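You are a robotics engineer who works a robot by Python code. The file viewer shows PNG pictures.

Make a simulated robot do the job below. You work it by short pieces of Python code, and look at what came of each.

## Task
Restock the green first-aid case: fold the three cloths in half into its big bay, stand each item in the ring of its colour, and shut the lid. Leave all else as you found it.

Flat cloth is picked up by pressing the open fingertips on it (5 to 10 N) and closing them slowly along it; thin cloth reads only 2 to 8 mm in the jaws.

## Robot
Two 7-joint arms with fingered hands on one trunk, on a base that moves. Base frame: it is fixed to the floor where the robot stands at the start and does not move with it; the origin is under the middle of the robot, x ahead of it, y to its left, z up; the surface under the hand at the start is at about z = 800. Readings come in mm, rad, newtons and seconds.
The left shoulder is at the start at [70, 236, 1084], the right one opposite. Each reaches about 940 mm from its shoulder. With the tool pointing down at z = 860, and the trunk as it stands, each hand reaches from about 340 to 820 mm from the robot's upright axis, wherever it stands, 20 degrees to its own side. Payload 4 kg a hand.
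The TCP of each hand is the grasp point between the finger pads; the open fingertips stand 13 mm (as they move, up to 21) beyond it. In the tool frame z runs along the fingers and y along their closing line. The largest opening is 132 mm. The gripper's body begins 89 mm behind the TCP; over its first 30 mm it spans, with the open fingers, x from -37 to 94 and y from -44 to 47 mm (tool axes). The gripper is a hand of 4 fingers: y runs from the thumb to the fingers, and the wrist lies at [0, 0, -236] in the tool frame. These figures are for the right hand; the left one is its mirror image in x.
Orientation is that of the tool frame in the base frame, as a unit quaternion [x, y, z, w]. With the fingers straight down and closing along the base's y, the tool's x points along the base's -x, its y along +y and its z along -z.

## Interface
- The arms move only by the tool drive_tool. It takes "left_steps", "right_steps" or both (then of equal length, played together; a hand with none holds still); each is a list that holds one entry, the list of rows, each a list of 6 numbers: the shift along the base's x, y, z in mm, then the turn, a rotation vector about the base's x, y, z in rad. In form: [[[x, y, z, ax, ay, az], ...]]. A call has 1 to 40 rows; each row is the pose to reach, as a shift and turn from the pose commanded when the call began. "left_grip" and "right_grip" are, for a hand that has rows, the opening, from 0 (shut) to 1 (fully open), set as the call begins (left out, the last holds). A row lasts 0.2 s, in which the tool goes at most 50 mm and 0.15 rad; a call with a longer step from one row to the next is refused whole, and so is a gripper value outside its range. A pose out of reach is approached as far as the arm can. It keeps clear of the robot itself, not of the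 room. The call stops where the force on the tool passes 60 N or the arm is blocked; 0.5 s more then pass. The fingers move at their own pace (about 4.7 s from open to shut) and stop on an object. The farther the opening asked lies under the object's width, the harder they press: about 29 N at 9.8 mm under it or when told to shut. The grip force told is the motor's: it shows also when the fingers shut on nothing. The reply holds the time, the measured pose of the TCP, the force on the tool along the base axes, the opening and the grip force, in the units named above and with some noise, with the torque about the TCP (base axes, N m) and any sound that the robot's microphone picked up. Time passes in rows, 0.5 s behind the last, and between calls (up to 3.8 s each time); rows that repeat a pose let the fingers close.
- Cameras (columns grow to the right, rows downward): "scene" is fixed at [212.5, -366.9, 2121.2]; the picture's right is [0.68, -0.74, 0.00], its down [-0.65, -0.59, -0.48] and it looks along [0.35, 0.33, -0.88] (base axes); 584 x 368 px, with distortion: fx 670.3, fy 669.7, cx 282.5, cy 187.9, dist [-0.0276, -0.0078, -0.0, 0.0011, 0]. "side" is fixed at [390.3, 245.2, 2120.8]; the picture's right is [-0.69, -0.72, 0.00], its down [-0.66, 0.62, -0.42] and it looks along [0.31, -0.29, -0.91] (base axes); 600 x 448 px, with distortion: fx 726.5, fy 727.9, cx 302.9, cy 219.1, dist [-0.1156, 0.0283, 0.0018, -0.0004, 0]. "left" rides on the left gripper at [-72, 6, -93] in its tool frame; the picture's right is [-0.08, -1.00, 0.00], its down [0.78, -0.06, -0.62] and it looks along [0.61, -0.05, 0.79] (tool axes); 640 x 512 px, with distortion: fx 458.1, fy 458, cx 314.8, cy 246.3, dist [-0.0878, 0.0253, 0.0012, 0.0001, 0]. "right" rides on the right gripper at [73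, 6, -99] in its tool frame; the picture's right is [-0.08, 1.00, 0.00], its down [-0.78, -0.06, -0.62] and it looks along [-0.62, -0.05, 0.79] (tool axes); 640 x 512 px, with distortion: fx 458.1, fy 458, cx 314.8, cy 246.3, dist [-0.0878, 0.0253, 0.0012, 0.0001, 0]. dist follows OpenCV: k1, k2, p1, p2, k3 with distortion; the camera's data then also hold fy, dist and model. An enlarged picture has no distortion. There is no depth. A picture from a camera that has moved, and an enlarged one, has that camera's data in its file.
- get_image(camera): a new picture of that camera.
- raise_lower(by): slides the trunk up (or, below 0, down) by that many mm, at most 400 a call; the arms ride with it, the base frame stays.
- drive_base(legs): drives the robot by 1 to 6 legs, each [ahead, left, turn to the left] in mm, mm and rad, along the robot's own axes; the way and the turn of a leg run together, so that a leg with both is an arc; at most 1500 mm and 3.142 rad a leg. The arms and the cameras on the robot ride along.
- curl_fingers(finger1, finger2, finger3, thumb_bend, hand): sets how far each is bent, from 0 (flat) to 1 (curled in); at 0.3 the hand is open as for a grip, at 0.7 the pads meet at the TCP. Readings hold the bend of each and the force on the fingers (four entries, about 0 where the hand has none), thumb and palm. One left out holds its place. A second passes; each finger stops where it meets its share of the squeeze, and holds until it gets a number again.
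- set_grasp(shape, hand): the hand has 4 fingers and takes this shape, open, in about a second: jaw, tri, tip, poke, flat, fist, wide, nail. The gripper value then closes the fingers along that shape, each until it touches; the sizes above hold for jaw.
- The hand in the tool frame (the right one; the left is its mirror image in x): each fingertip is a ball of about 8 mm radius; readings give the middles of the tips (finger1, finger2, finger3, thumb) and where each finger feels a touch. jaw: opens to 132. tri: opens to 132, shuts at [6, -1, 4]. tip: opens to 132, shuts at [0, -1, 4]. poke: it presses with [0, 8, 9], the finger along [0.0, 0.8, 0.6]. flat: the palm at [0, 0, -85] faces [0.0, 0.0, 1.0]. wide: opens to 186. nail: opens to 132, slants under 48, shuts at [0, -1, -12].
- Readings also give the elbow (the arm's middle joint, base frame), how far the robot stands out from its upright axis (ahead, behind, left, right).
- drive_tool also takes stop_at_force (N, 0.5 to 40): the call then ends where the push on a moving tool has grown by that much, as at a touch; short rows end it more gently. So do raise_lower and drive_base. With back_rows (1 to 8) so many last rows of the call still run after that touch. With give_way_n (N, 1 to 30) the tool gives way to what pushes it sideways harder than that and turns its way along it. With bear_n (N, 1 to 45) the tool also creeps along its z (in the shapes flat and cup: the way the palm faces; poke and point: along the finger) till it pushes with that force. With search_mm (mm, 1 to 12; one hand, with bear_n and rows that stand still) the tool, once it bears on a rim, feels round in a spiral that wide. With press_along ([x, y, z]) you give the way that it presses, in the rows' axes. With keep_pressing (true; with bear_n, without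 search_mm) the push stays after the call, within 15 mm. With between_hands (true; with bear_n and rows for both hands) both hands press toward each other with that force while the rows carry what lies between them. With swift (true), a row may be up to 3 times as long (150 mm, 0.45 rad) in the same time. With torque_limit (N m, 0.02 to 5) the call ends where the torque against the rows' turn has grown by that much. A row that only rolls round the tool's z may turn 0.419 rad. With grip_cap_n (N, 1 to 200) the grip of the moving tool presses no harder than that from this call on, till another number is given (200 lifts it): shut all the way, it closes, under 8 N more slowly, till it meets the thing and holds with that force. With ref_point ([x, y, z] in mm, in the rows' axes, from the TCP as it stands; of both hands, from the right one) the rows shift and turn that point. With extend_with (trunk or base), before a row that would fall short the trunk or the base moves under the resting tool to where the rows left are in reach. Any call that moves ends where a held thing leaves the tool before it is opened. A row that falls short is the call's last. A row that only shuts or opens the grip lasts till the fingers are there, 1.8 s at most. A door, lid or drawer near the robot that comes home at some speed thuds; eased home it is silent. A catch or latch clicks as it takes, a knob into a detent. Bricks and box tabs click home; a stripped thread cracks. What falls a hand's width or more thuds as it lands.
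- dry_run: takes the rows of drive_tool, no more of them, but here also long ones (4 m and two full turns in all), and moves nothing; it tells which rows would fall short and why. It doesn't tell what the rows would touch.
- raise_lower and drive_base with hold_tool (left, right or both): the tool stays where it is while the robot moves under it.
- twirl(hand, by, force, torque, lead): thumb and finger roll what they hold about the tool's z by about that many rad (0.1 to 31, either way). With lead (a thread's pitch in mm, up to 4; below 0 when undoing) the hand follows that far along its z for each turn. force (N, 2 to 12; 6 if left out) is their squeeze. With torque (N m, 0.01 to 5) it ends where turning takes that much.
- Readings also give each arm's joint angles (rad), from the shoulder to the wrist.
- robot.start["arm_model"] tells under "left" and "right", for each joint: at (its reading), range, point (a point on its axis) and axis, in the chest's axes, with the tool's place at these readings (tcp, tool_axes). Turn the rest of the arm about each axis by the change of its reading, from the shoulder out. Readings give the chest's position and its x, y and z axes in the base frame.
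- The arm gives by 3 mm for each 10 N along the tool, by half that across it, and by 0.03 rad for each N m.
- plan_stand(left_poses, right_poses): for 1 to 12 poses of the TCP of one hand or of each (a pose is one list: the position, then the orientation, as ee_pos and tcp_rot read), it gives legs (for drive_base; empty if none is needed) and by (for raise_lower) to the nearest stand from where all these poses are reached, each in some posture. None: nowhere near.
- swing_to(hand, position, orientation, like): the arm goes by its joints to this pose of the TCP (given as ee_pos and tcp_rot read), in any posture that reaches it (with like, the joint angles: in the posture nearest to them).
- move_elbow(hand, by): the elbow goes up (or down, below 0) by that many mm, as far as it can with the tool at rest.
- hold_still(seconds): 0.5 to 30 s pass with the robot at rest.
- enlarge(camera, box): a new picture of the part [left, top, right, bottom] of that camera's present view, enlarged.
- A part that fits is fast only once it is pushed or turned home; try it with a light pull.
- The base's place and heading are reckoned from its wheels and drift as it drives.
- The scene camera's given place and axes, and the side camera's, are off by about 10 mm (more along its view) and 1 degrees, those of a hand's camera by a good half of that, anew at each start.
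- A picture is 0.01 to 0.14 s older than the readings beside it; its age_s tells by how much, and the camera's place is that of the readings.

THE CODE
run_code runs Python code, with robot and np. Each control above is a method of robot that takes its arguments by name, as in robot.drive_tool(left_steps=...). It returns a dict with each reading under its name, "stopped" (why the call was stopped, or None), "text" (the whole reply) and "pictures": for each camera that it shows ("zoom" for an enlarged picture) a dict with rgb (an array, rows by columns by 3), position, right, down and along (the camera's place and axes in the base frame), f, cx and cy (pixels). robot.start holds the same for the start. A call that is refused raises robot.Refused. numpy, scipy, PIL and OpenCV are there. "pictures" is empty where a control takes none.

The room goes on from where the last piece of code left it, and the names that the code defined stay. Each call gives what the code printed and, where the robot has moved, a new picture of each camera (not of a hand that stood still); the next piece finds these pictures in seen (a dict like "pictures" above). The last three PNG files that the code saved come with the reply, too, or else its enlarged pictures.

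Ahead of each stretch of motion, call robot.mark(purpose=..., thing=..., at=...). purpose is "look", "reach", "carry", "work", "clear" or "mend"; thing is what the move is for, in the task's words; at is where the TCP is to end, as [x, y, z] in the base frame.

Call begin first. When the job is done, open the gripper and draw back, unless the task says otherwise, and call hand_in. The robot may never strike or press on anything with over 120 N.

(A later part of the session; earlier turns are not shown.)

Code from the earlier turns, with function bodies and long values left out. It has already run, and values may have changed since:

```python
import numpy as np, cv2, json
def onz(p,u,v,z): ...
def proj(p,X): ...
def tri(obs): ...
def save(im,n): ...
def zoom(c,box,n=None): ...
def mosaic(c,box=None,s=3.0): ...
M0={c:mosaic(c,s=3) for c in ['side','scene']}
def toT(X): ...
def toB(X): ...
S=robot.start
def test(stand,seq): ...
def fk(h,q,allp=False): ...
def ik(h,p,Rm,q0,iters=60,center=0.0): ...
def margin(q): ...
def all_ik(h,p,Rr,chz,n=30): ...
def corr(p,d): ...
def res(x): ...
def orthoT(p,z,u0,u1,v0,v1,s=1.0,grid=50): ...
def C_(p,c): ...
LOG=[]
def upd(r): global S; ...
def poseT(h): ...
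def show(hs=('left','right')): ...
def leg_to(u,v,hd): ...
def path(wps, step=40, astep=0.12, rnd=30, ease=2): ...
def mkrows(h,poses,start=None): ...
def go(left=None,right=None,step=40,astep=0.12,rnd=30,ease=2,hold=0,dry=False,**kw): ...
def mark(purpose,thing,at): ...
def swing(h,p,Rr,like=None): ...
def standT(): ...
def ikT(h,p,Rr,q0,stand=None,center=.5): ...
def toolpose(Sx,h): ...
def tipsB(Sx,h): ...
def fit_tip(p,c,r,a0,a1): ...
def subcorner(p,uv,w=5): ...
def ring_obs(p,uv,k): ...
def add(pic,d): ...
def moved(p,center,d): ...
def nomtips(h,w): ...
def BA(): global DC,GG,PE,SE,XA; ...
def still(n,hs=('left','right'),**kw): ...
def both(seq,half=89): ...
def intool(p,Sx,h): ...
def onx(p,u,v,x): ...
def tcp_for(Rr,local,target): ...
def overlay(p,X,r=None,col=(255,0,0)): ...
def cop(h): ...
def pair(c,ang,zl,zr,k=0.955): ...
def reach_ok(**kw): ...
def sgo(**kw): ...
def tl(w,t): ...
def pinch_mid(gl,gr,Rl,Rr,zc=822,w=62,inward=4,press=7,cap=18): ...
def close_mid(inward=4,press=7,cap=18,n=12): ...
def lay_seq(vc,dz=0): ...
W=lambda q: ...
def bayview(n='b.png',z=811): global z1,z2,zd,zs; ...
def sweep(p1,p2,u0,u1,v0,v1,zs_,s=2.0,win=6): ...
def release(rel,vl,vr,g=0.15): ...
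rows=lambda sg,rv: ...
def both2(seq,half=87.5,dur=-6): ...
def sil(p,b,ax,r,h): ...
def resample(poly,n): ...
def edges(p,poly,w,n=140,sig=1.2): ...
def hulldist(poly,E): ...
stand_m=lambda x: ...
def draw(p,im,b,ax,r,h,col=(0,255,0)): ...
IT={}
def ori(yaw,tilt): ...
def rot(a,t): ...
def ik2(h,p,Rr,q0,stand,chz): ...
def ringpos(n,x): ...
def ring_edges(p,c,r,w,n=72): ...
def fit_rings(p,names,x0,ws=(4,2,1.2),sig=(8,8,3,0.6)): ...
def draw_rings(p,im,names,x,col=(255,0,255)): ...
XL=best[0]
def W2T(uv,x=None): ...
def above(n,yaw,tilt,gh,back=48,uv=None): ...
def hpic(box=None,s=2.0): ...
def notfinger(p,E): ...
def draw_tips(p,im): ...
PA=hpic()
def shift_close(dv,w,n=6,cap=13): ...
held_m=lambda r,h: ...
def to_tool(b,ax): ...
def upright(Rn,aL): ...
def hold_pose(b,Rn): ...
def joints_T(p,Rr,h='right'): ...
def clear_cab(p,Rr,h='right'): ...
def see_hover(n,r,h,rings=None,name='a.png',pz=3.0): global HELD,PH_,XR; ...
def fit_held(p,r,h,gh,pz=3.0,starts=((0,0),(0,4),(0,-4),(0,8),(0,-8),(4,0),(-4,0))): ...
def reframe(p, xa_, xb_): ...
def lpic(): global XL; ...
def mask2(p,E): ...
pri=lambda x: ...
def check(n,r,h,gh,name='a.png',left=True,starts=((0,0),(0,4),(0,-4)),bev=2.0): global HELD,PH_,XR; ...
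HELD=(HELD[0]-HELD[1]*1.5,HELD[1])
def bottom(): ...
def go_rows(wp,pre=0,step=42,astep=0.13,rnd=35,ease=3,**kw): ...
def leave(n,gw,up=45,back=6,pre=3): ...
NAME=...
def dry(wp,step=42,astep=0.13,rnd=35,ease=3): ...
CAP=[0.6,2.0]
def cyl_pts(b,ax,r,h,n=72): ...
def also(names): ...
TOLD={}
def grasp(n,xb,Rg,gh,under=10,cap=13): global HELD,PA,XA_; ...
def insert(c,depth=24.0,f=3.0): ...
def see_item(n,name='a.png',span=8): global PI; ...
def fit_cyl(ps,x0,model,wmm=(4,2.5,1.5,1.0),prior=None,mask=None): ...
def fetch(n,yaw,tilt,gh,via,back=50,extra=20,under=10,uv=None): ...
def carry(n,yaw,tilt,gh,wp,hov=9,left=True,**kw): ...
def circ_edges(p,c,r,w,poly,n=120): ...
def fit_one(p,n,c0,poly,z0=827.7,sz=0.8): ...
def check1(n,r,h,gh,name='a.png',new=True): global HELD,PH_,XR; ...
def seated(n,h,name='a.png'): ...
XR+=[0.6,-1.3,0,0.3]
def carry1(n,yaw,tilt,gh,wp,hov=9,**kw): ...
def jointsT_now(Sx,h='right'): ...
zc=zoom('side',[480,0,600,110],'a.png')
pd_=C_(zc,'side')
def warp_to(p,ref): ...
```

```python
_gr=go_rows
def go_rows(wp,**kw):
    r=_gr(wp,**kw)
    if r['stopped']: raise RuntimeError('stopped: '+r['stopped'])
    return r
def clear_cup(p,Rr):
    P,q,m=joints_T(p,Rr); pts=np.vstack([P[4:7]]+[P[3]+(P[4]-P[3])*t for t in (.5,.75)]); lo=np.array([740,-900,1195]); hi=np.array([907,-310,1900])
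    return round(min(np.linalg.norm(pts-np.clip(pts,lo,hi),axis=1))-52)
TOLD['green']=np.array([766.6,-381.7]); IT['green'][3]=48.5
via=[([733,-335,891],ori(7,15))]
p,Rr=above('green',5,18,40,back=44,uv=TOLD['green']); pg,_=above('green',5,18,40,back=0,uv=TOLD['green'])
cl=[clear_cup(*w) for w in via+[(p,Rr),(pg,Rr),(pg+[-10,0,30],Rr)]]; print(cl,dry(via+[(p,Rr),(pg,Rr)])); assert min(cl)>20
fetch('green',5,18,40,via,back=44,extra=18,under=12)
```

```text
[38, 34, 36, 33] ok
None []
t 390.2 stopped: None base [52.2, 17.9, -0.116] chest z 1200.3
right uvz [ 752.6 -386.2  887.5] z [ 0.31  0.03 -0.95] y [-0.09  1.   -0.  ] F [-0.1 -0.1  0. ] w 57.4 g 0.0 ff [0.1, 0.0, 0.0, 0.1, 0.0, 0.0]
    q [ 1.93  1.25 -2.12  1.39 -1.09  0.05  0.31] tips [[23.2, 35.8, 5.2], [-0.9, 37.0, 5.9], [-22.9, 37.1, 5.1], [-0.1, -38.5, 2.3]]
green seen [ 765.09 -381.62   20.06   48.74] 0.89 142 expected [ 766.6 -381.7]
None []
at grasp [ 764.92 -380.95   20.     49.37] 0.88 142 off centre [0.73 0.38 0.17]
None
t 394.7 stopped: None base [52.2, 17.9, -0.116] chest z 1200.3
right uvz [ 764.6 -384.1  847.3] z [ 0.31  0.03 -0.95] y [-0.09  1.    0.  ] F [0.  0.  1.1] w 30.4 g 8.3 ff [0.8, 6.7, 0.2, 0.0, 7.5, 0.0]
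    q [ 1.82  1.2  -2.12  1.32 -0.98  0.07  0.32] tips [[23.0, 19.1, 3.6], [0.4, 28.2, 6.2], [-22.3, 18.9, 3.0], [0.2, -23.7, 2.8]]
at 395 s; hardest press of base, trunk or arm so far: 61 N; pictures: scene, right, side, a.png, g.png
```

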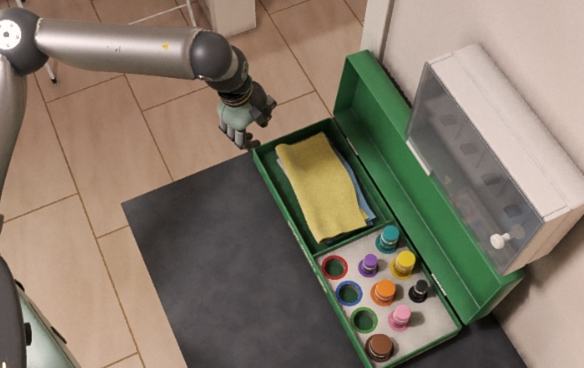

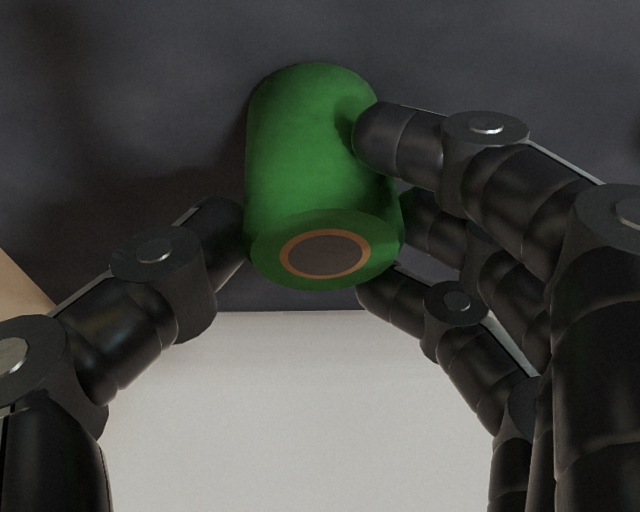

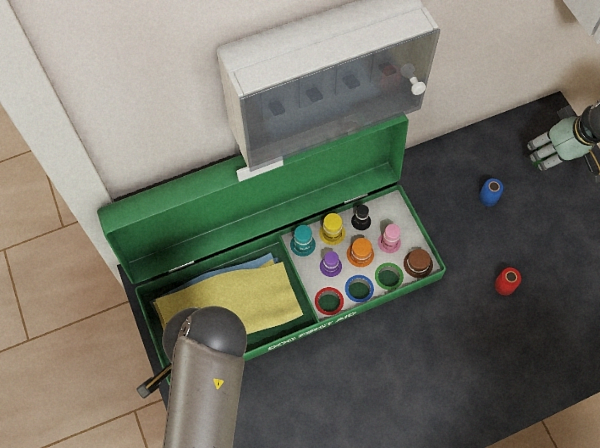

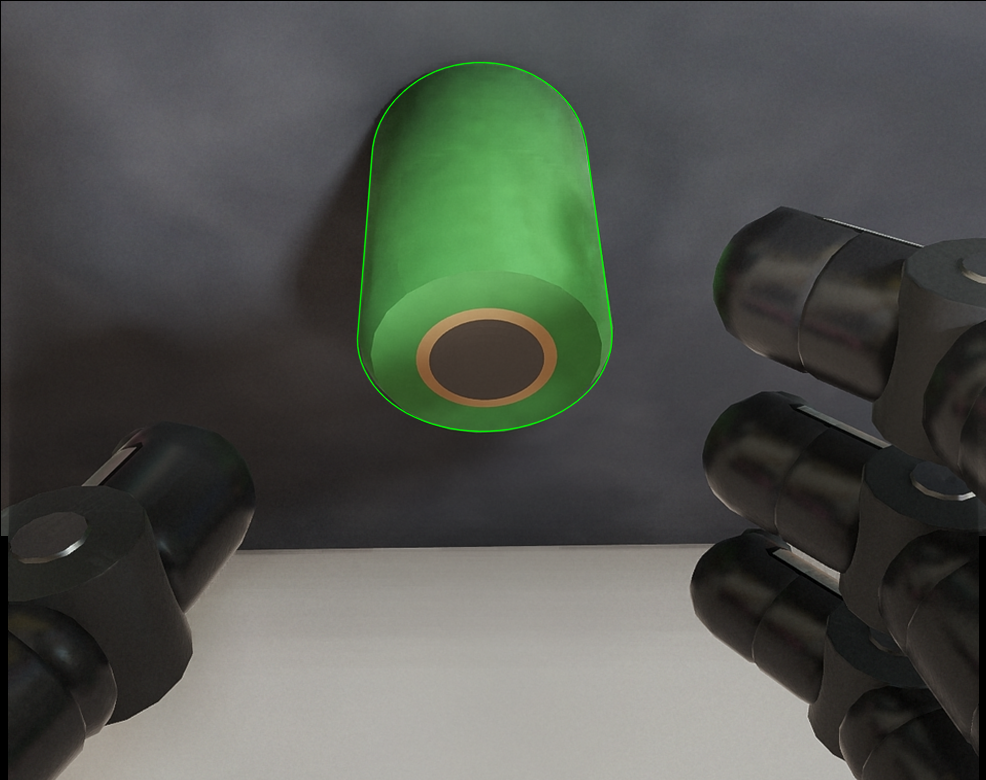

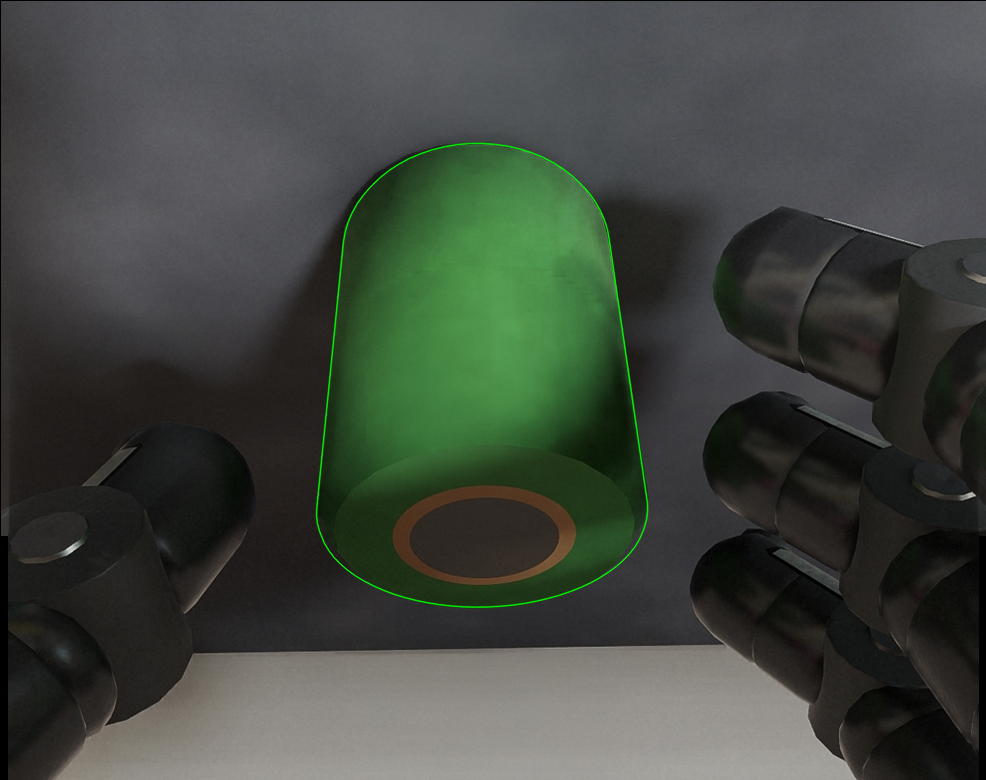

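```python
CAP[:]=[0,3.0]
o,Rr=poseT('right')
xs,q,m=fit_cyl([PA],XA_,stand_m,wmm=(1.5,1),prior=lambda x:np.array([(x[2]-20)*3])); print(XA_,xs,q); XA_[2:]=xs[2:]
wp=[(o+[-14,0,25],Rr),hold_pose([695,-365,862],ori(6,18)),hold_pose([645,-200,870],ori(10,18)),hold_pose([645,-20,873],ori(14,18)),hold_pose([654,30,869],ori(15,18))]
assert min(clear_cup(*w) for w in wp)>20
c=carry1('green',15,18,40,wp)
```

```text
[ 764.92 -380.95   20.     49.37] [ 763.59 -380.97   19.76   51.16] 0.9078014184397163
None []
t 399.9 stopped: None base [52.2, 17.9, -0.116] chest z 1200.5
right uvz [655.3  30.9 881.4] z [ 0.3   0.08 -0.95] y [-0.25  0.97  0.  ] F [ 0.1 -0.1 -0.1] w 30.1 g 6.5 ff [0.1, 5.1, 0.1, 0.0, 5.2, 0.1]
    q [ 1.83  0.56 -1.99  1.82 -1.14 -0.15  1.23] tips [[24.0, 19.3, 5.1], [0.4, 28.2, 6.2], [-22.3, 18.9, 3.0], [-0.1, -25.5, 3.9]]
held [654.45  33.87 836.04  -3.14   3.19] 0.95 85
ring [655.89  34.68 827.88] 115 [66, 52] [-0.3  -5.14 -0.82  0.3 ] error [-1.44 -0.81  8.16] lean % [-3.1  3.2]
at 400 s; hardest press of base, trunk or arm so far: 61 N; pictures: scene, right, side, a.png
```

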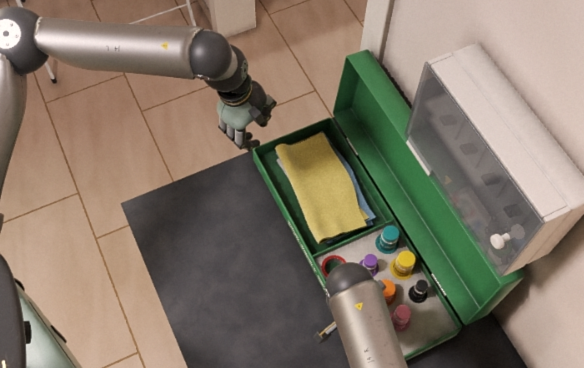

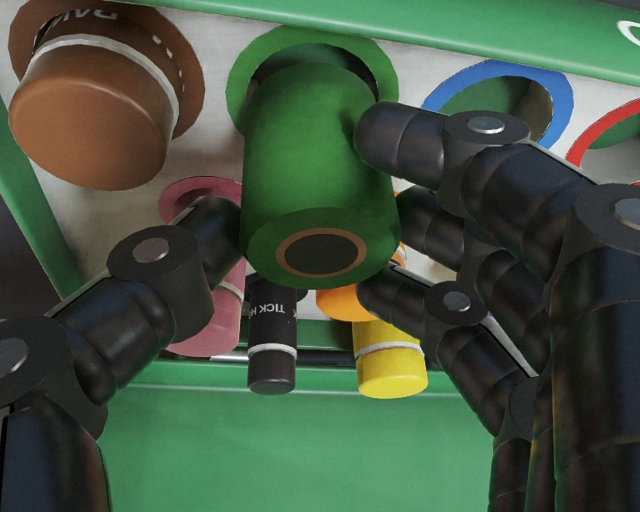

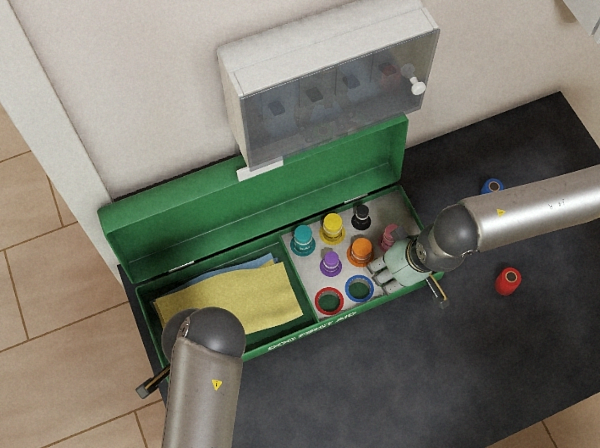

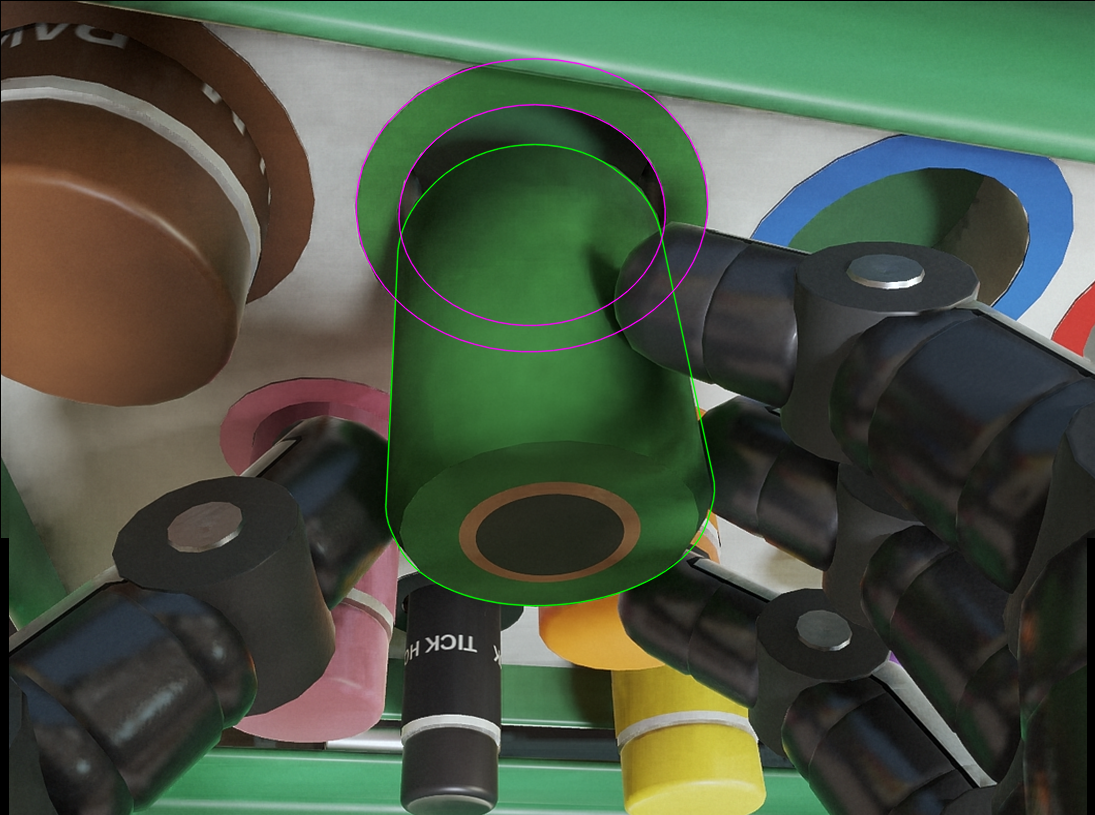

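```python
def second(n,r,h,name='b.png'):
    global HELD
    PL,g_,a_=lpic(); PLr=reframe(PL,XL,XR); o,Rr=poseT('right'); a=Rr.apply(HELD[1]); x1=np.r_[bottom(),a[0]/a[2]*100,a[1]/a[2]*100]
    pri=lambda x:np.array([(x[2]-x1[2])*0.4,(x[3]-x1[3])*0.05,(x[4]-x1[4])*0.05])
    xh,q,m=fit_cyl([PH_,PLr],x1,held_m(r,h),wmm=(2,1.5,1),prior=pri,mask=notfinger); c=ringpos(n,XR)
    il=PLr['rgb'].copy(); draw(PLr,il,*held_m(r,h)(x1),col=(255,0,0)); draw(PLr,il,*held_m(r,h)(xh),col=(255,255,0)); draw_rings(PLr,il,[n],XR); il=cv2.copyMakeBorder(il,200,200,200,200,cv2.BORDER_CONSTANT); q_=proj(PLr,toB(xh[:3]))[0].astype(int)+200
    save(cv2.resize(il[q_[1]-150:q_[1]+200,q_[0]-170:q_[0]+170],None,fx=2.4,fy=2.4),name); print(XL.round(2),g_,a_,'two',xh.round(2),round(q,2),m,'error',(xh[:3]-c).round(2)); return xh
x2=second('green',XA_[2],XA_[3])
```

```text
[ -1.37 -11.84   1.11  -0.73] 140 142 two [655.5   33.99 834.23  -0.95   2.59] 0.8 169 error [-0.39 -0.69  6.35]
at 400 s; hardest press of base, trunk or arm so far: 61 N; pictures: b.png
```

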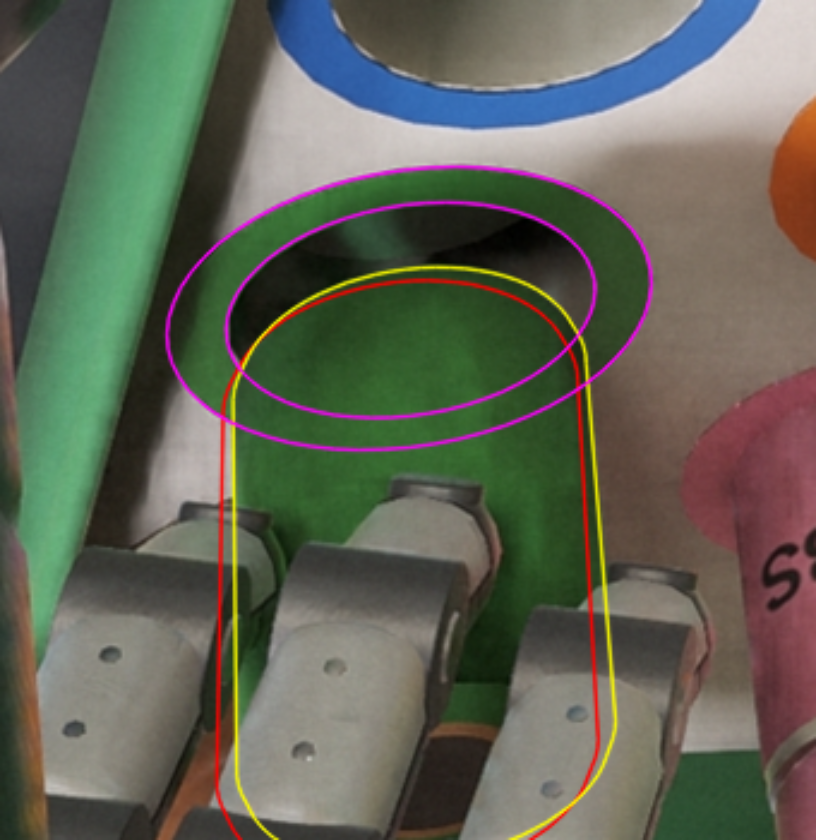

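```python
HELD=to_tool(x2[:3],[x2[3]/100,x2[4]/100,1])
d=insert(c,depth=10.2,f=2.5); assert d[2]<-8 and not S['stopped']
leave('green',44,up=46,back=4); seated('green',XA_[3])
```

```text
None []
t 401.5 stopped: None base [52.2, 17.9, -0.116] chest z 1200.5
right uvz [656.3  29.7 865.1] z [ 0.29  0.1  -0.95] y [-0.25  0.97  0.02] F [ 0.2 -0.   0. ] w 30.1 g 6.7 ff [0.1, 5.2, 0.0, 0.0, 5.2, 0.0]
    q [ 1.8   0.58 -2.    1.81 -1.1  -0.17  1.21] tips [[24.0, 19.3, 5.1], [0.4, 28.2, 6.2], [-22.3, 18.9, 3.0], [-0.1, -25.5, 3.9]]
bottom rel ring [ 0.21 -0.95 -9.87]
None []
green foot rel ring [  0.2  -0.7 -21.5] lean [0.6 1.2] 0.84 110
at 404 s; hardest press of base, trunk or arm so far: 61 N; pictures: scene, right, side, a.png
```

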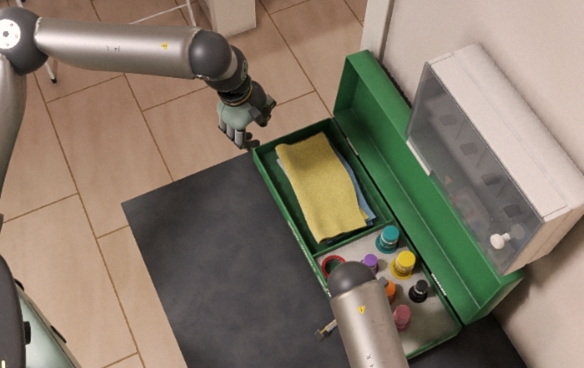

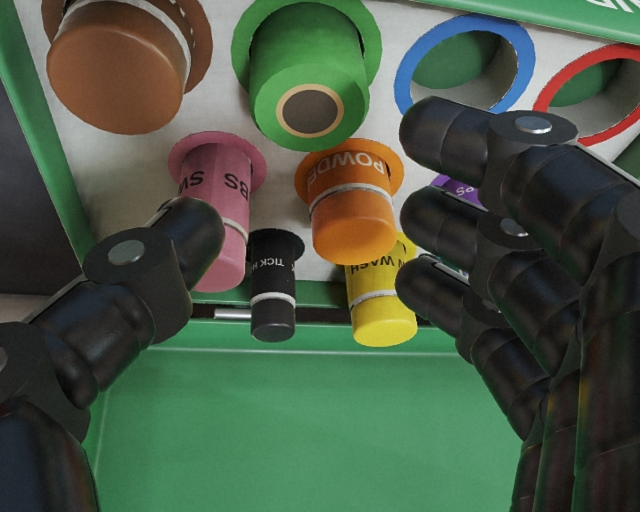

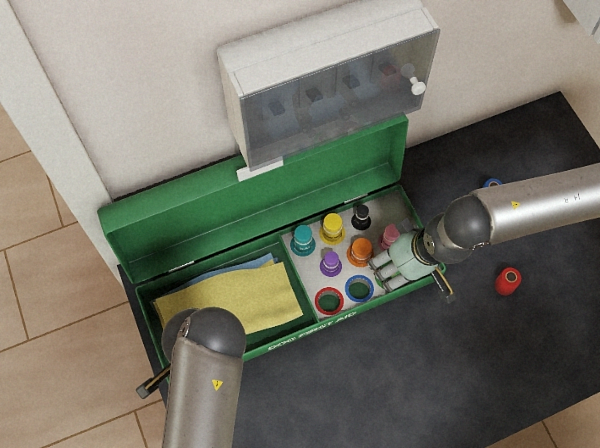

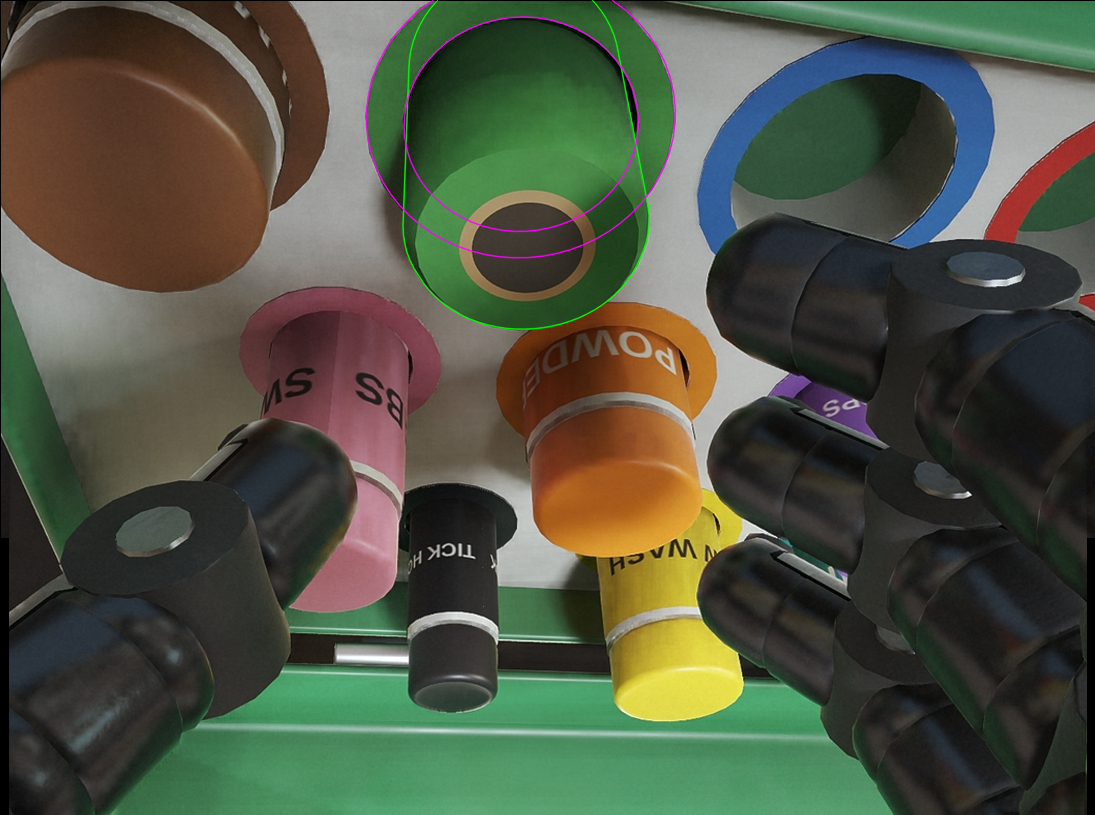

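```python
CAP[:]=[0,2.0]; IT['blue'][3]=IT['red'][3]=50
via=[([665,-110,908],ori(15,13))]
p,Rr=above('blue',15,8,41,back=44,uv=TOLD['blue']); pg,_=above('blue',15,8,41,back=0,uv=TOLD['blue'])
ws=via+[(p,Rr),(pg,Rr),(pg+[-10,0,30],Rr)]; cl=[min(clear_cup(*w),*clear_cab(*w)[:2]) for w in ws]; print(cl); assert min(cl)>20
fetch('blue',15,8,41,via,back=44,extra=18,under=12)
o,Rr=poseT('right')
wp=[(o+[-10,2,28],Rr),hold_pose([690,-190,870],ori(16,8)),hold_pose([645,-30,875],ori(20,8)),hold_pose([650,60,875],ori(24,8)),hold_pose([654,95,870],ori(25,8))]
assert min(clear_cup(*w) for w in wp)>20
c=carry1('blue',25,8,41,wp); x2=second('blue',XA_[2],XA_[3])
```

```text
[141, 43, 44, 45]
None []
t 407.0 stopped: None base [52.2, 17.9, -0.116] chest z 1200.3
right uvz [ 728.8 -238.4  890.7] z [ 0.14  0.04 -0.99] y [-0.26  0.96  0.  ] F [ 0.1  0.4 -0.3] w 57.3 g 0.0 ff [0.1, 0.0, 0.1, 0.1, 0.0, 0.0]
    q [ 1.93  0.98 -2.13  1.49 -1.2   0.15  0.49] tips [[22.9, 36.7, 4.5], [0.5, 35.3, 4.7], [-22.9, 36.9, 5.0], [1.2, -37.9, 3.4]]
blue seen [ 733.96 -235.06   20.     49.45] 0.93 142 expected [ 734.4 -233.8]
None []
at grasp [ 734.04 -234.84   20.     49.97] 0.88 142 off centre [ 0.04 -0.56  0.08]
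None
t 410.5 stopped: None base [52.2, 17.9, -0.116] chest z 1200.3
right uvz [ 734.8 -237.3  847.6] z [ 0.13  0.03 -0.99] y [-0.25  0.97 -0.  ] F [0.2 0.1 1. ] w 30.4 g 8.8 ff [0.5, 7.2, 0.3, 0.0, 8.2, 0.1]
    q [ 1.83  0.95 -2.13  1.43 -1.12  0.13  0.49] tips [[23.8, 18.2, 3.0], [0.0, 29.0, 6.5], [-22.5, 17.7, 4.2], [0.5, -24.1, 2.3]]
None []
t 415.3 stopped: None base [52.2, 17.9, -0.116] chest z 1200.3
right uvz [656.3  93.  882.6] z [ 0.13  0.06 -0.99] y [-0.42  0.91  0.  ] F [ 0.1  0.  -0.3] w 30.0 g 5.6 ff [0.0, 4.9, 0.1, 0.1, 4.9, 0.0]
    q [ 1.82  0.35 -1.98  1.52 -1.18  0.13  1.  ] tips [[22.6, 19.8, 4.2], [0.2, 28.0, 6.1], [-23.0, 19.7, 3.3], [-0.4, -24.8, 4.5]]
held [655.72  95.68 836.9   -2.03   3.67] 0.98 81
ring [655.95  96.47 828.05] 109 [61, 44] [ 0.2  -5.35 -0.65  0.3 ] error [-0.23 -0.78  8.85] lean % [-2.   3.7]
[ -1.43 -11.81   1.04  -0.73] 81 82 two [655.97  95.59 836.41  -0.99   4.49] 0.93 164 error [ 0.02 -0.88  8.36]
at 415 s; hardest press of base, trunk or arm so far: 61 N; pictures: scene, right, side, g.png, a.png, b.png
```

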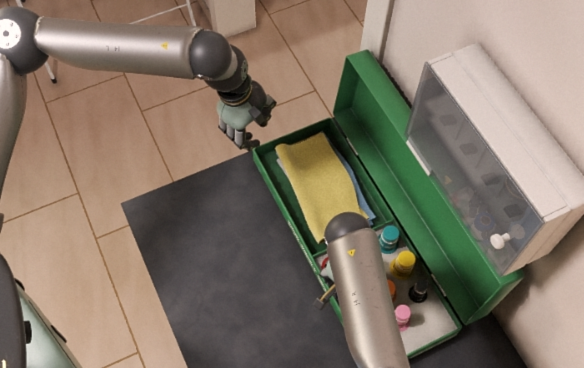

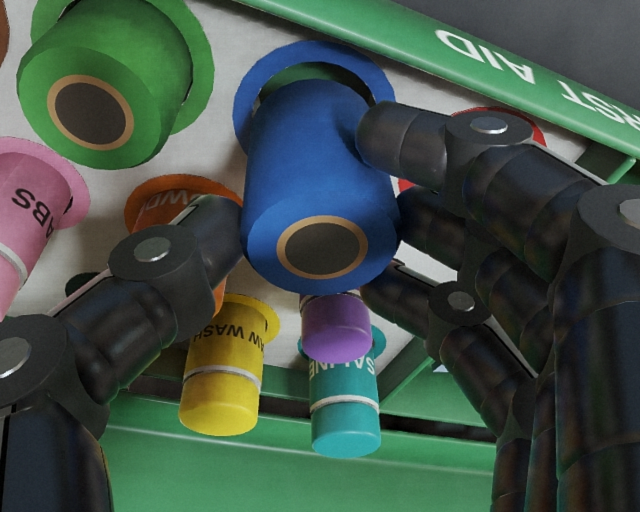

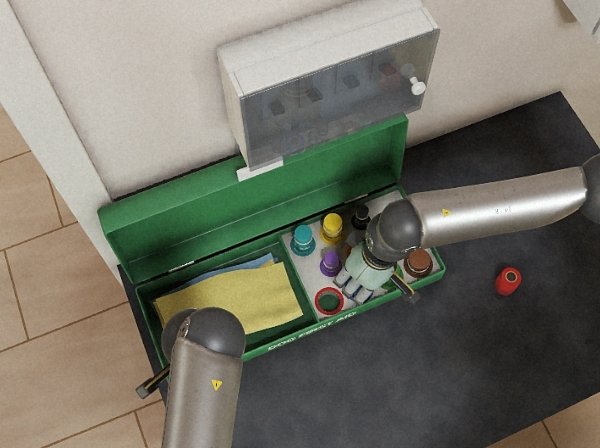

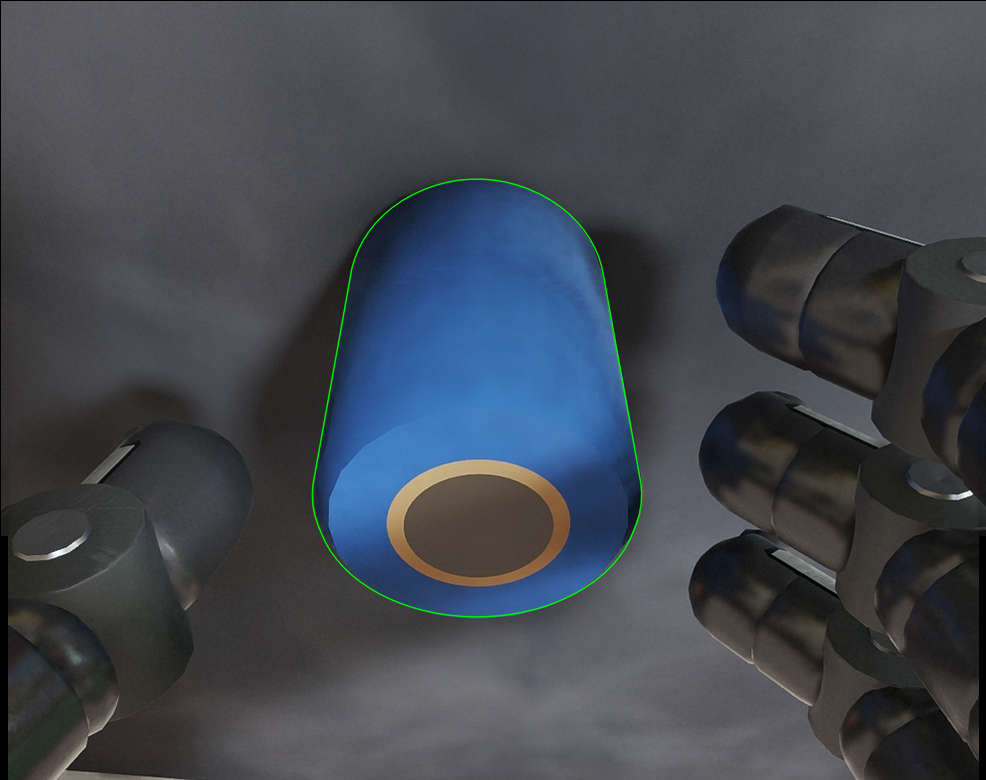

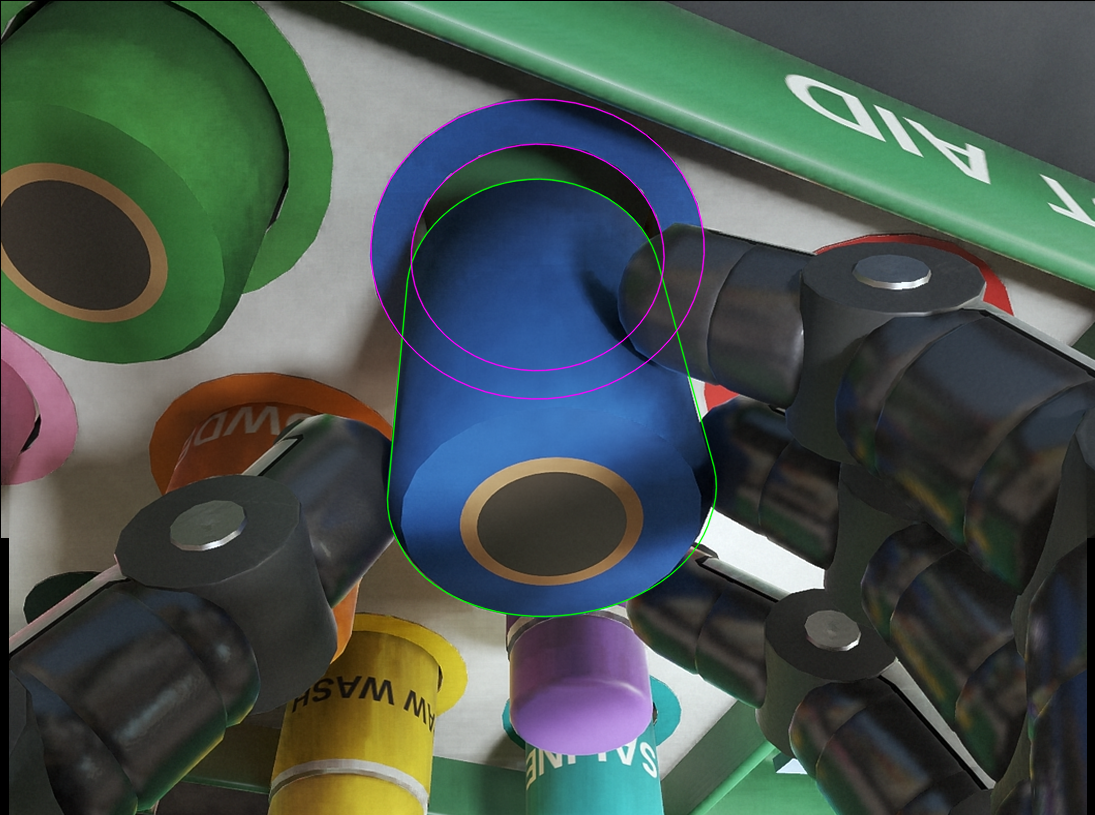

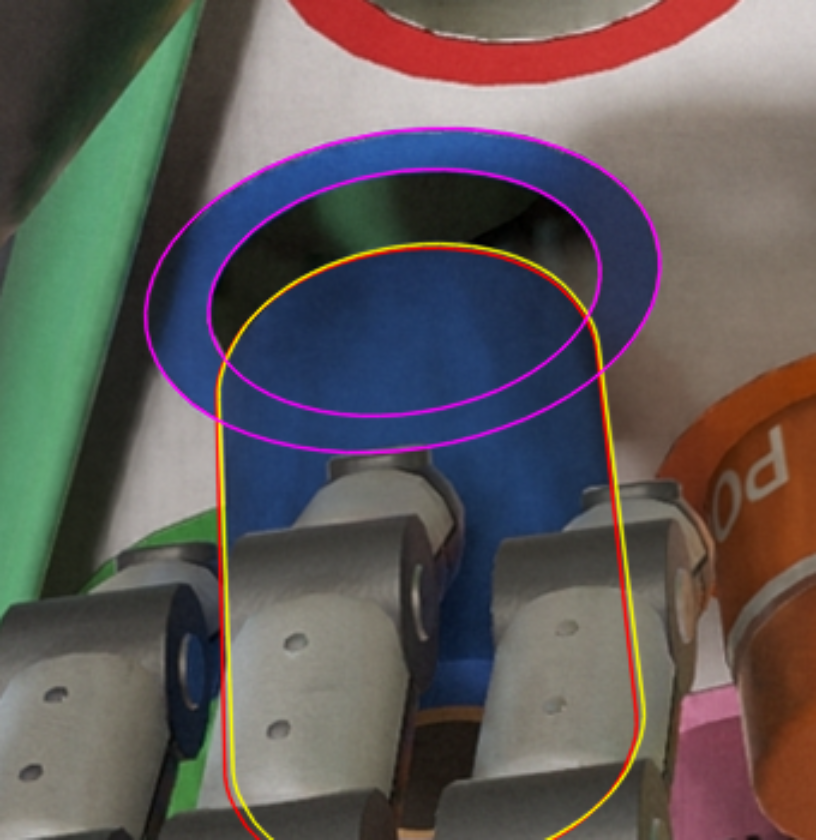

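```python
HELD=to_tool(x2[:3],[x2[3]/100,x2[4]/100,1])
d=insert(c,depth=11.6,f=2.5); assert d[2]<-9 and not S['stopped']
leave('blue',45,up=44,back=4); z_=seated('blue',XA_[3],'s.png'); assert z_<-18
via=[([600,-60,905],ori(22,8))]
fetch('red',20,7,41,via,back=44,extra=18,under=12)
o,Rr=poseT('right')
wp=[(o+[0,4,28],Rr),hold_pose([570,-90,866],ori(21,7)),hold_pose([610,120,870],ori(25,7)),hold_pose([652,157,866],ori(26,7))]
c=carry1('red',26,7,41,wp)
```

```text
None []
t 417.0 stopped: None base [52.2, 17.9, -0.116] chest z 1200.3
right uvz [657.9  91.8 861.8] z [ 0.11  0.1  -0.99] y [-0.42  0.91  0.05] F [ 0.2 -0.2 -0.1] w 30.0 g 5.9 ff [0.0, 5.0, 0.0, 0.0, 4.9, 0.0]
    q [ 1.77  0.38 -1.98  1.53 -1.12  0.1   0.98] tips [[22.6, 19.8, 4.2], [0.2, 28.0, 6.1], [-23.0, 19.7, 3.3], [-0.4, -24.8, 4.5]]
bottom rel ring [  1.08  -0.   -12.27]
None []
blue foot rel ring [ -0.8  -0.4 -21.6] lean [2.8 2.1] 0.82 136
None []
t 422.5 stopped: None base [52.2, 17.9, -0.116] chest z 1202.8
right uvz [ 552.5 -175.6  891.1] z [ 0.12  0.04 -0.99] y [-0.35  0.94 -0.01] F [ 0.6 -0.1  0.1] w 57.4 g 0.1 ff [0.0, 0.0, 0.0, 0.0, 0.1, 0.0]
    q [ 1.99  1.18 -2.07  2.21 -1.32 -0.04  0.89] tips [[23.0, 35.6, 4.4], [0.6, 37.1, 5.4], [-23.6, 37.7, 4.1], [0.1, -39.5, 2.8]]
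red seen [ 556.39 -170.57   19.93   49.43] 0.97 142 expected [ 556.3 -170.6]
None []
at grasp [ 555.78 -170.69   19.86   49.81] 0.98 142 off centre [ 0.32  0.15 -0.25]
None
t 425.9 stopped: None base [52.2, 17.9, -0.116] chest z 1202.4
right uvz [ 556.9 -173.6  847.6] z [ 0.11  0.04 -0.99] y [-0.34  0.94  0.  ] F [ 0.2 -0.2  1.1] w 30.6 g 9.7 ff [0.4, 7.3, 0.3, 0.0, 8.3, 0.0]
    q [ 1.88  1.15 -2.1   2.15 -1.22 -0.12  0.86] tips [[23.0, 16.5, 3.6], [-0.2, 27.0, 6.4], [-23.1, 17.9, 2.2], [0.5, -25.3, 3.0]]
None []
t 430.6 stopped: None base [52.2, 17.9, -0.116] chest z 1200.4
right uvz [657.3 156.2 882.4] z [ 0.1   0.05 -0.99] y [-0.43  0.9   0.  ] F [ 0.1  0.  -0.2] w 29.8 g 5.1 ff [0.0, 4.7, 0.0, 0.1, 4.8, 0.0]
    q [ 1.79  0.16 -1.97  1.31 -1.2   0.2   0.98] tips [[23.2, 18.2, 4.2], [0.3, 28.4, 6.2], [-22.4, 18.6, 4.0], [-0.4, -25.0, 3.9]]
held [656.12 158.89 836.69  -1.33   3.16] 1.0 79
ring [655.82 158.92 827.92] 111 [61, 46] [ 0.55 -4.89 -0.78  0.3 ] error [ 0.29 -0.03  8.76] lean % [-1.3  3.2]
at 431 s; hardest press of base, trunk or arm so far: 61 N; pictures: scene, right, side, s.png, g.png, a.png
```

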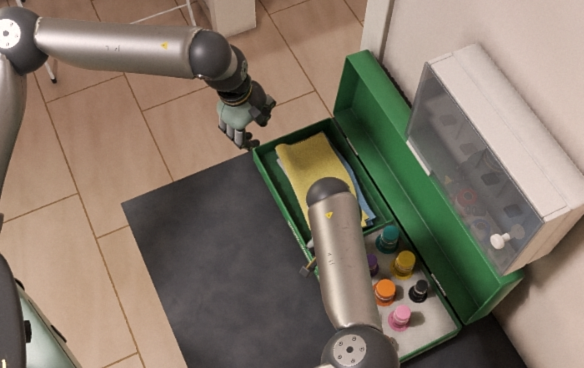

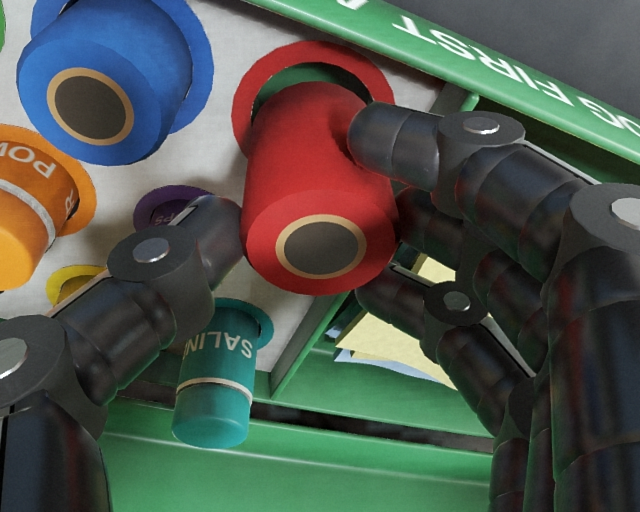

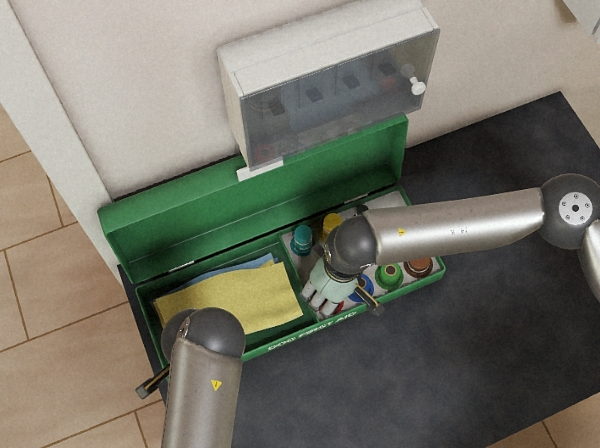

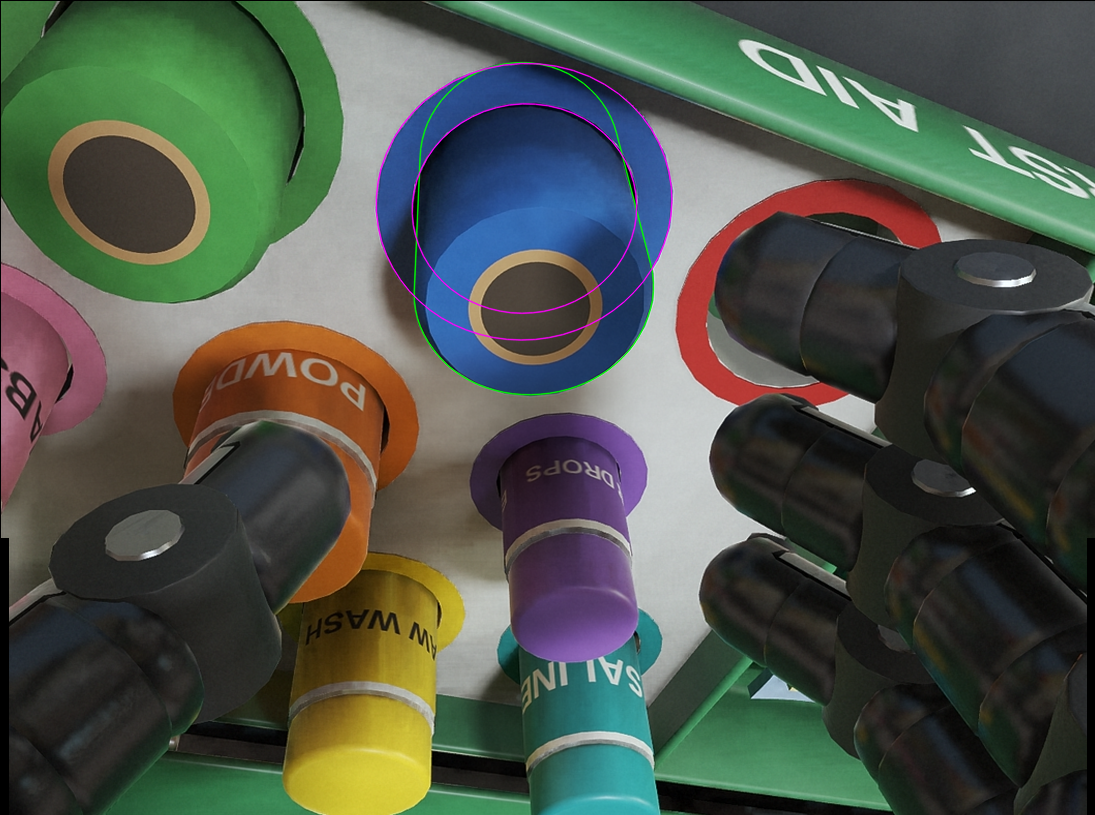

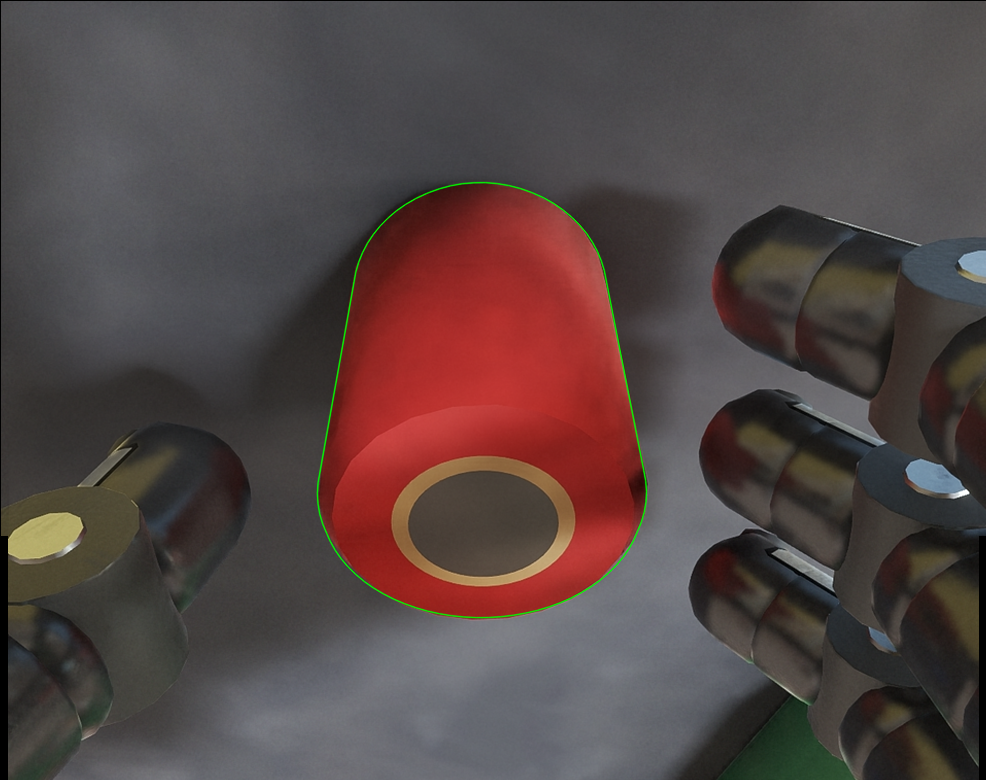

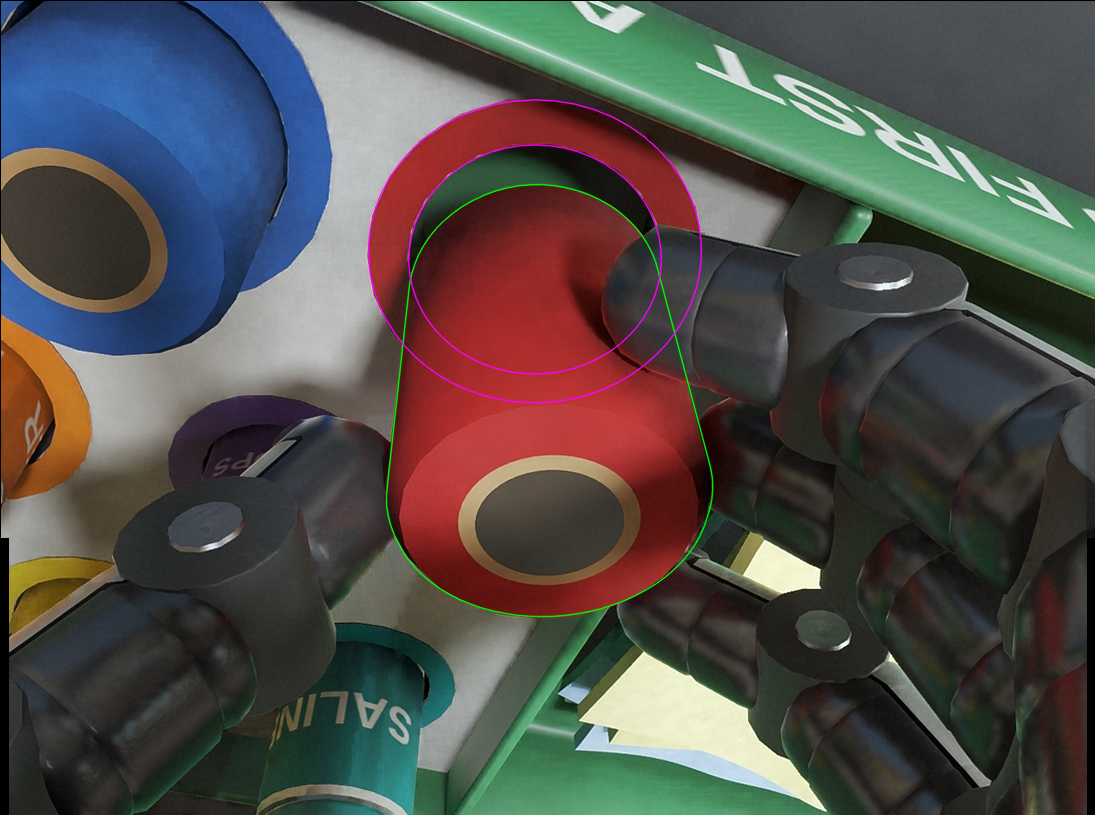

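```python
d=insert(c,depth=11.4,f=2.5); assert d[2]<-9 and not S['stopped']
leave('red',45,up=44,back=4); z_=seated('red',XA_[3],'s.png')
LS=C_(mosaic('side',[90,100,420,400],3.5),'side'); save(LS['rgb'],'a.png')
LC=C_(mosaic('scene',[240,40,540,330],3.5),'scene'); save(LC['rgb'],'b.png')
```

```text
None []
t 432.1 stopped: None base [52.2, 17.9, -0.116] chest z 1200.1
right uvz [658.2 154.4 862.4] z [ 0.09  0.08 -0.99] y [-0.43  0.9   0.03] F [0.  0.2 0.2] w 30.3 g 7.5 ff [0.0, 6.4, 0.1, 0.0, 5.9, 0.0]
    q [ 1.76  0.18 -1.99  1.32 -1.14  0.2   0.98] tips [[23.2, 18.2, 4.2], [-0.5, 27.3, 5.9], [-22.4, 18.6, 4.0], [0.2, -26.1, 3.7]]
bottom rel ring [  0.62  -0.48 -11.12]
None []
red foot rel ring [ -1.1  -1.1 -21.4] lean [ 2.  -0.4] 0.82 139
at 435 s; hardest press of base, trunk or arm so far: 61 N; pictures: scene, right, side, s.png, a.png, b.png
```

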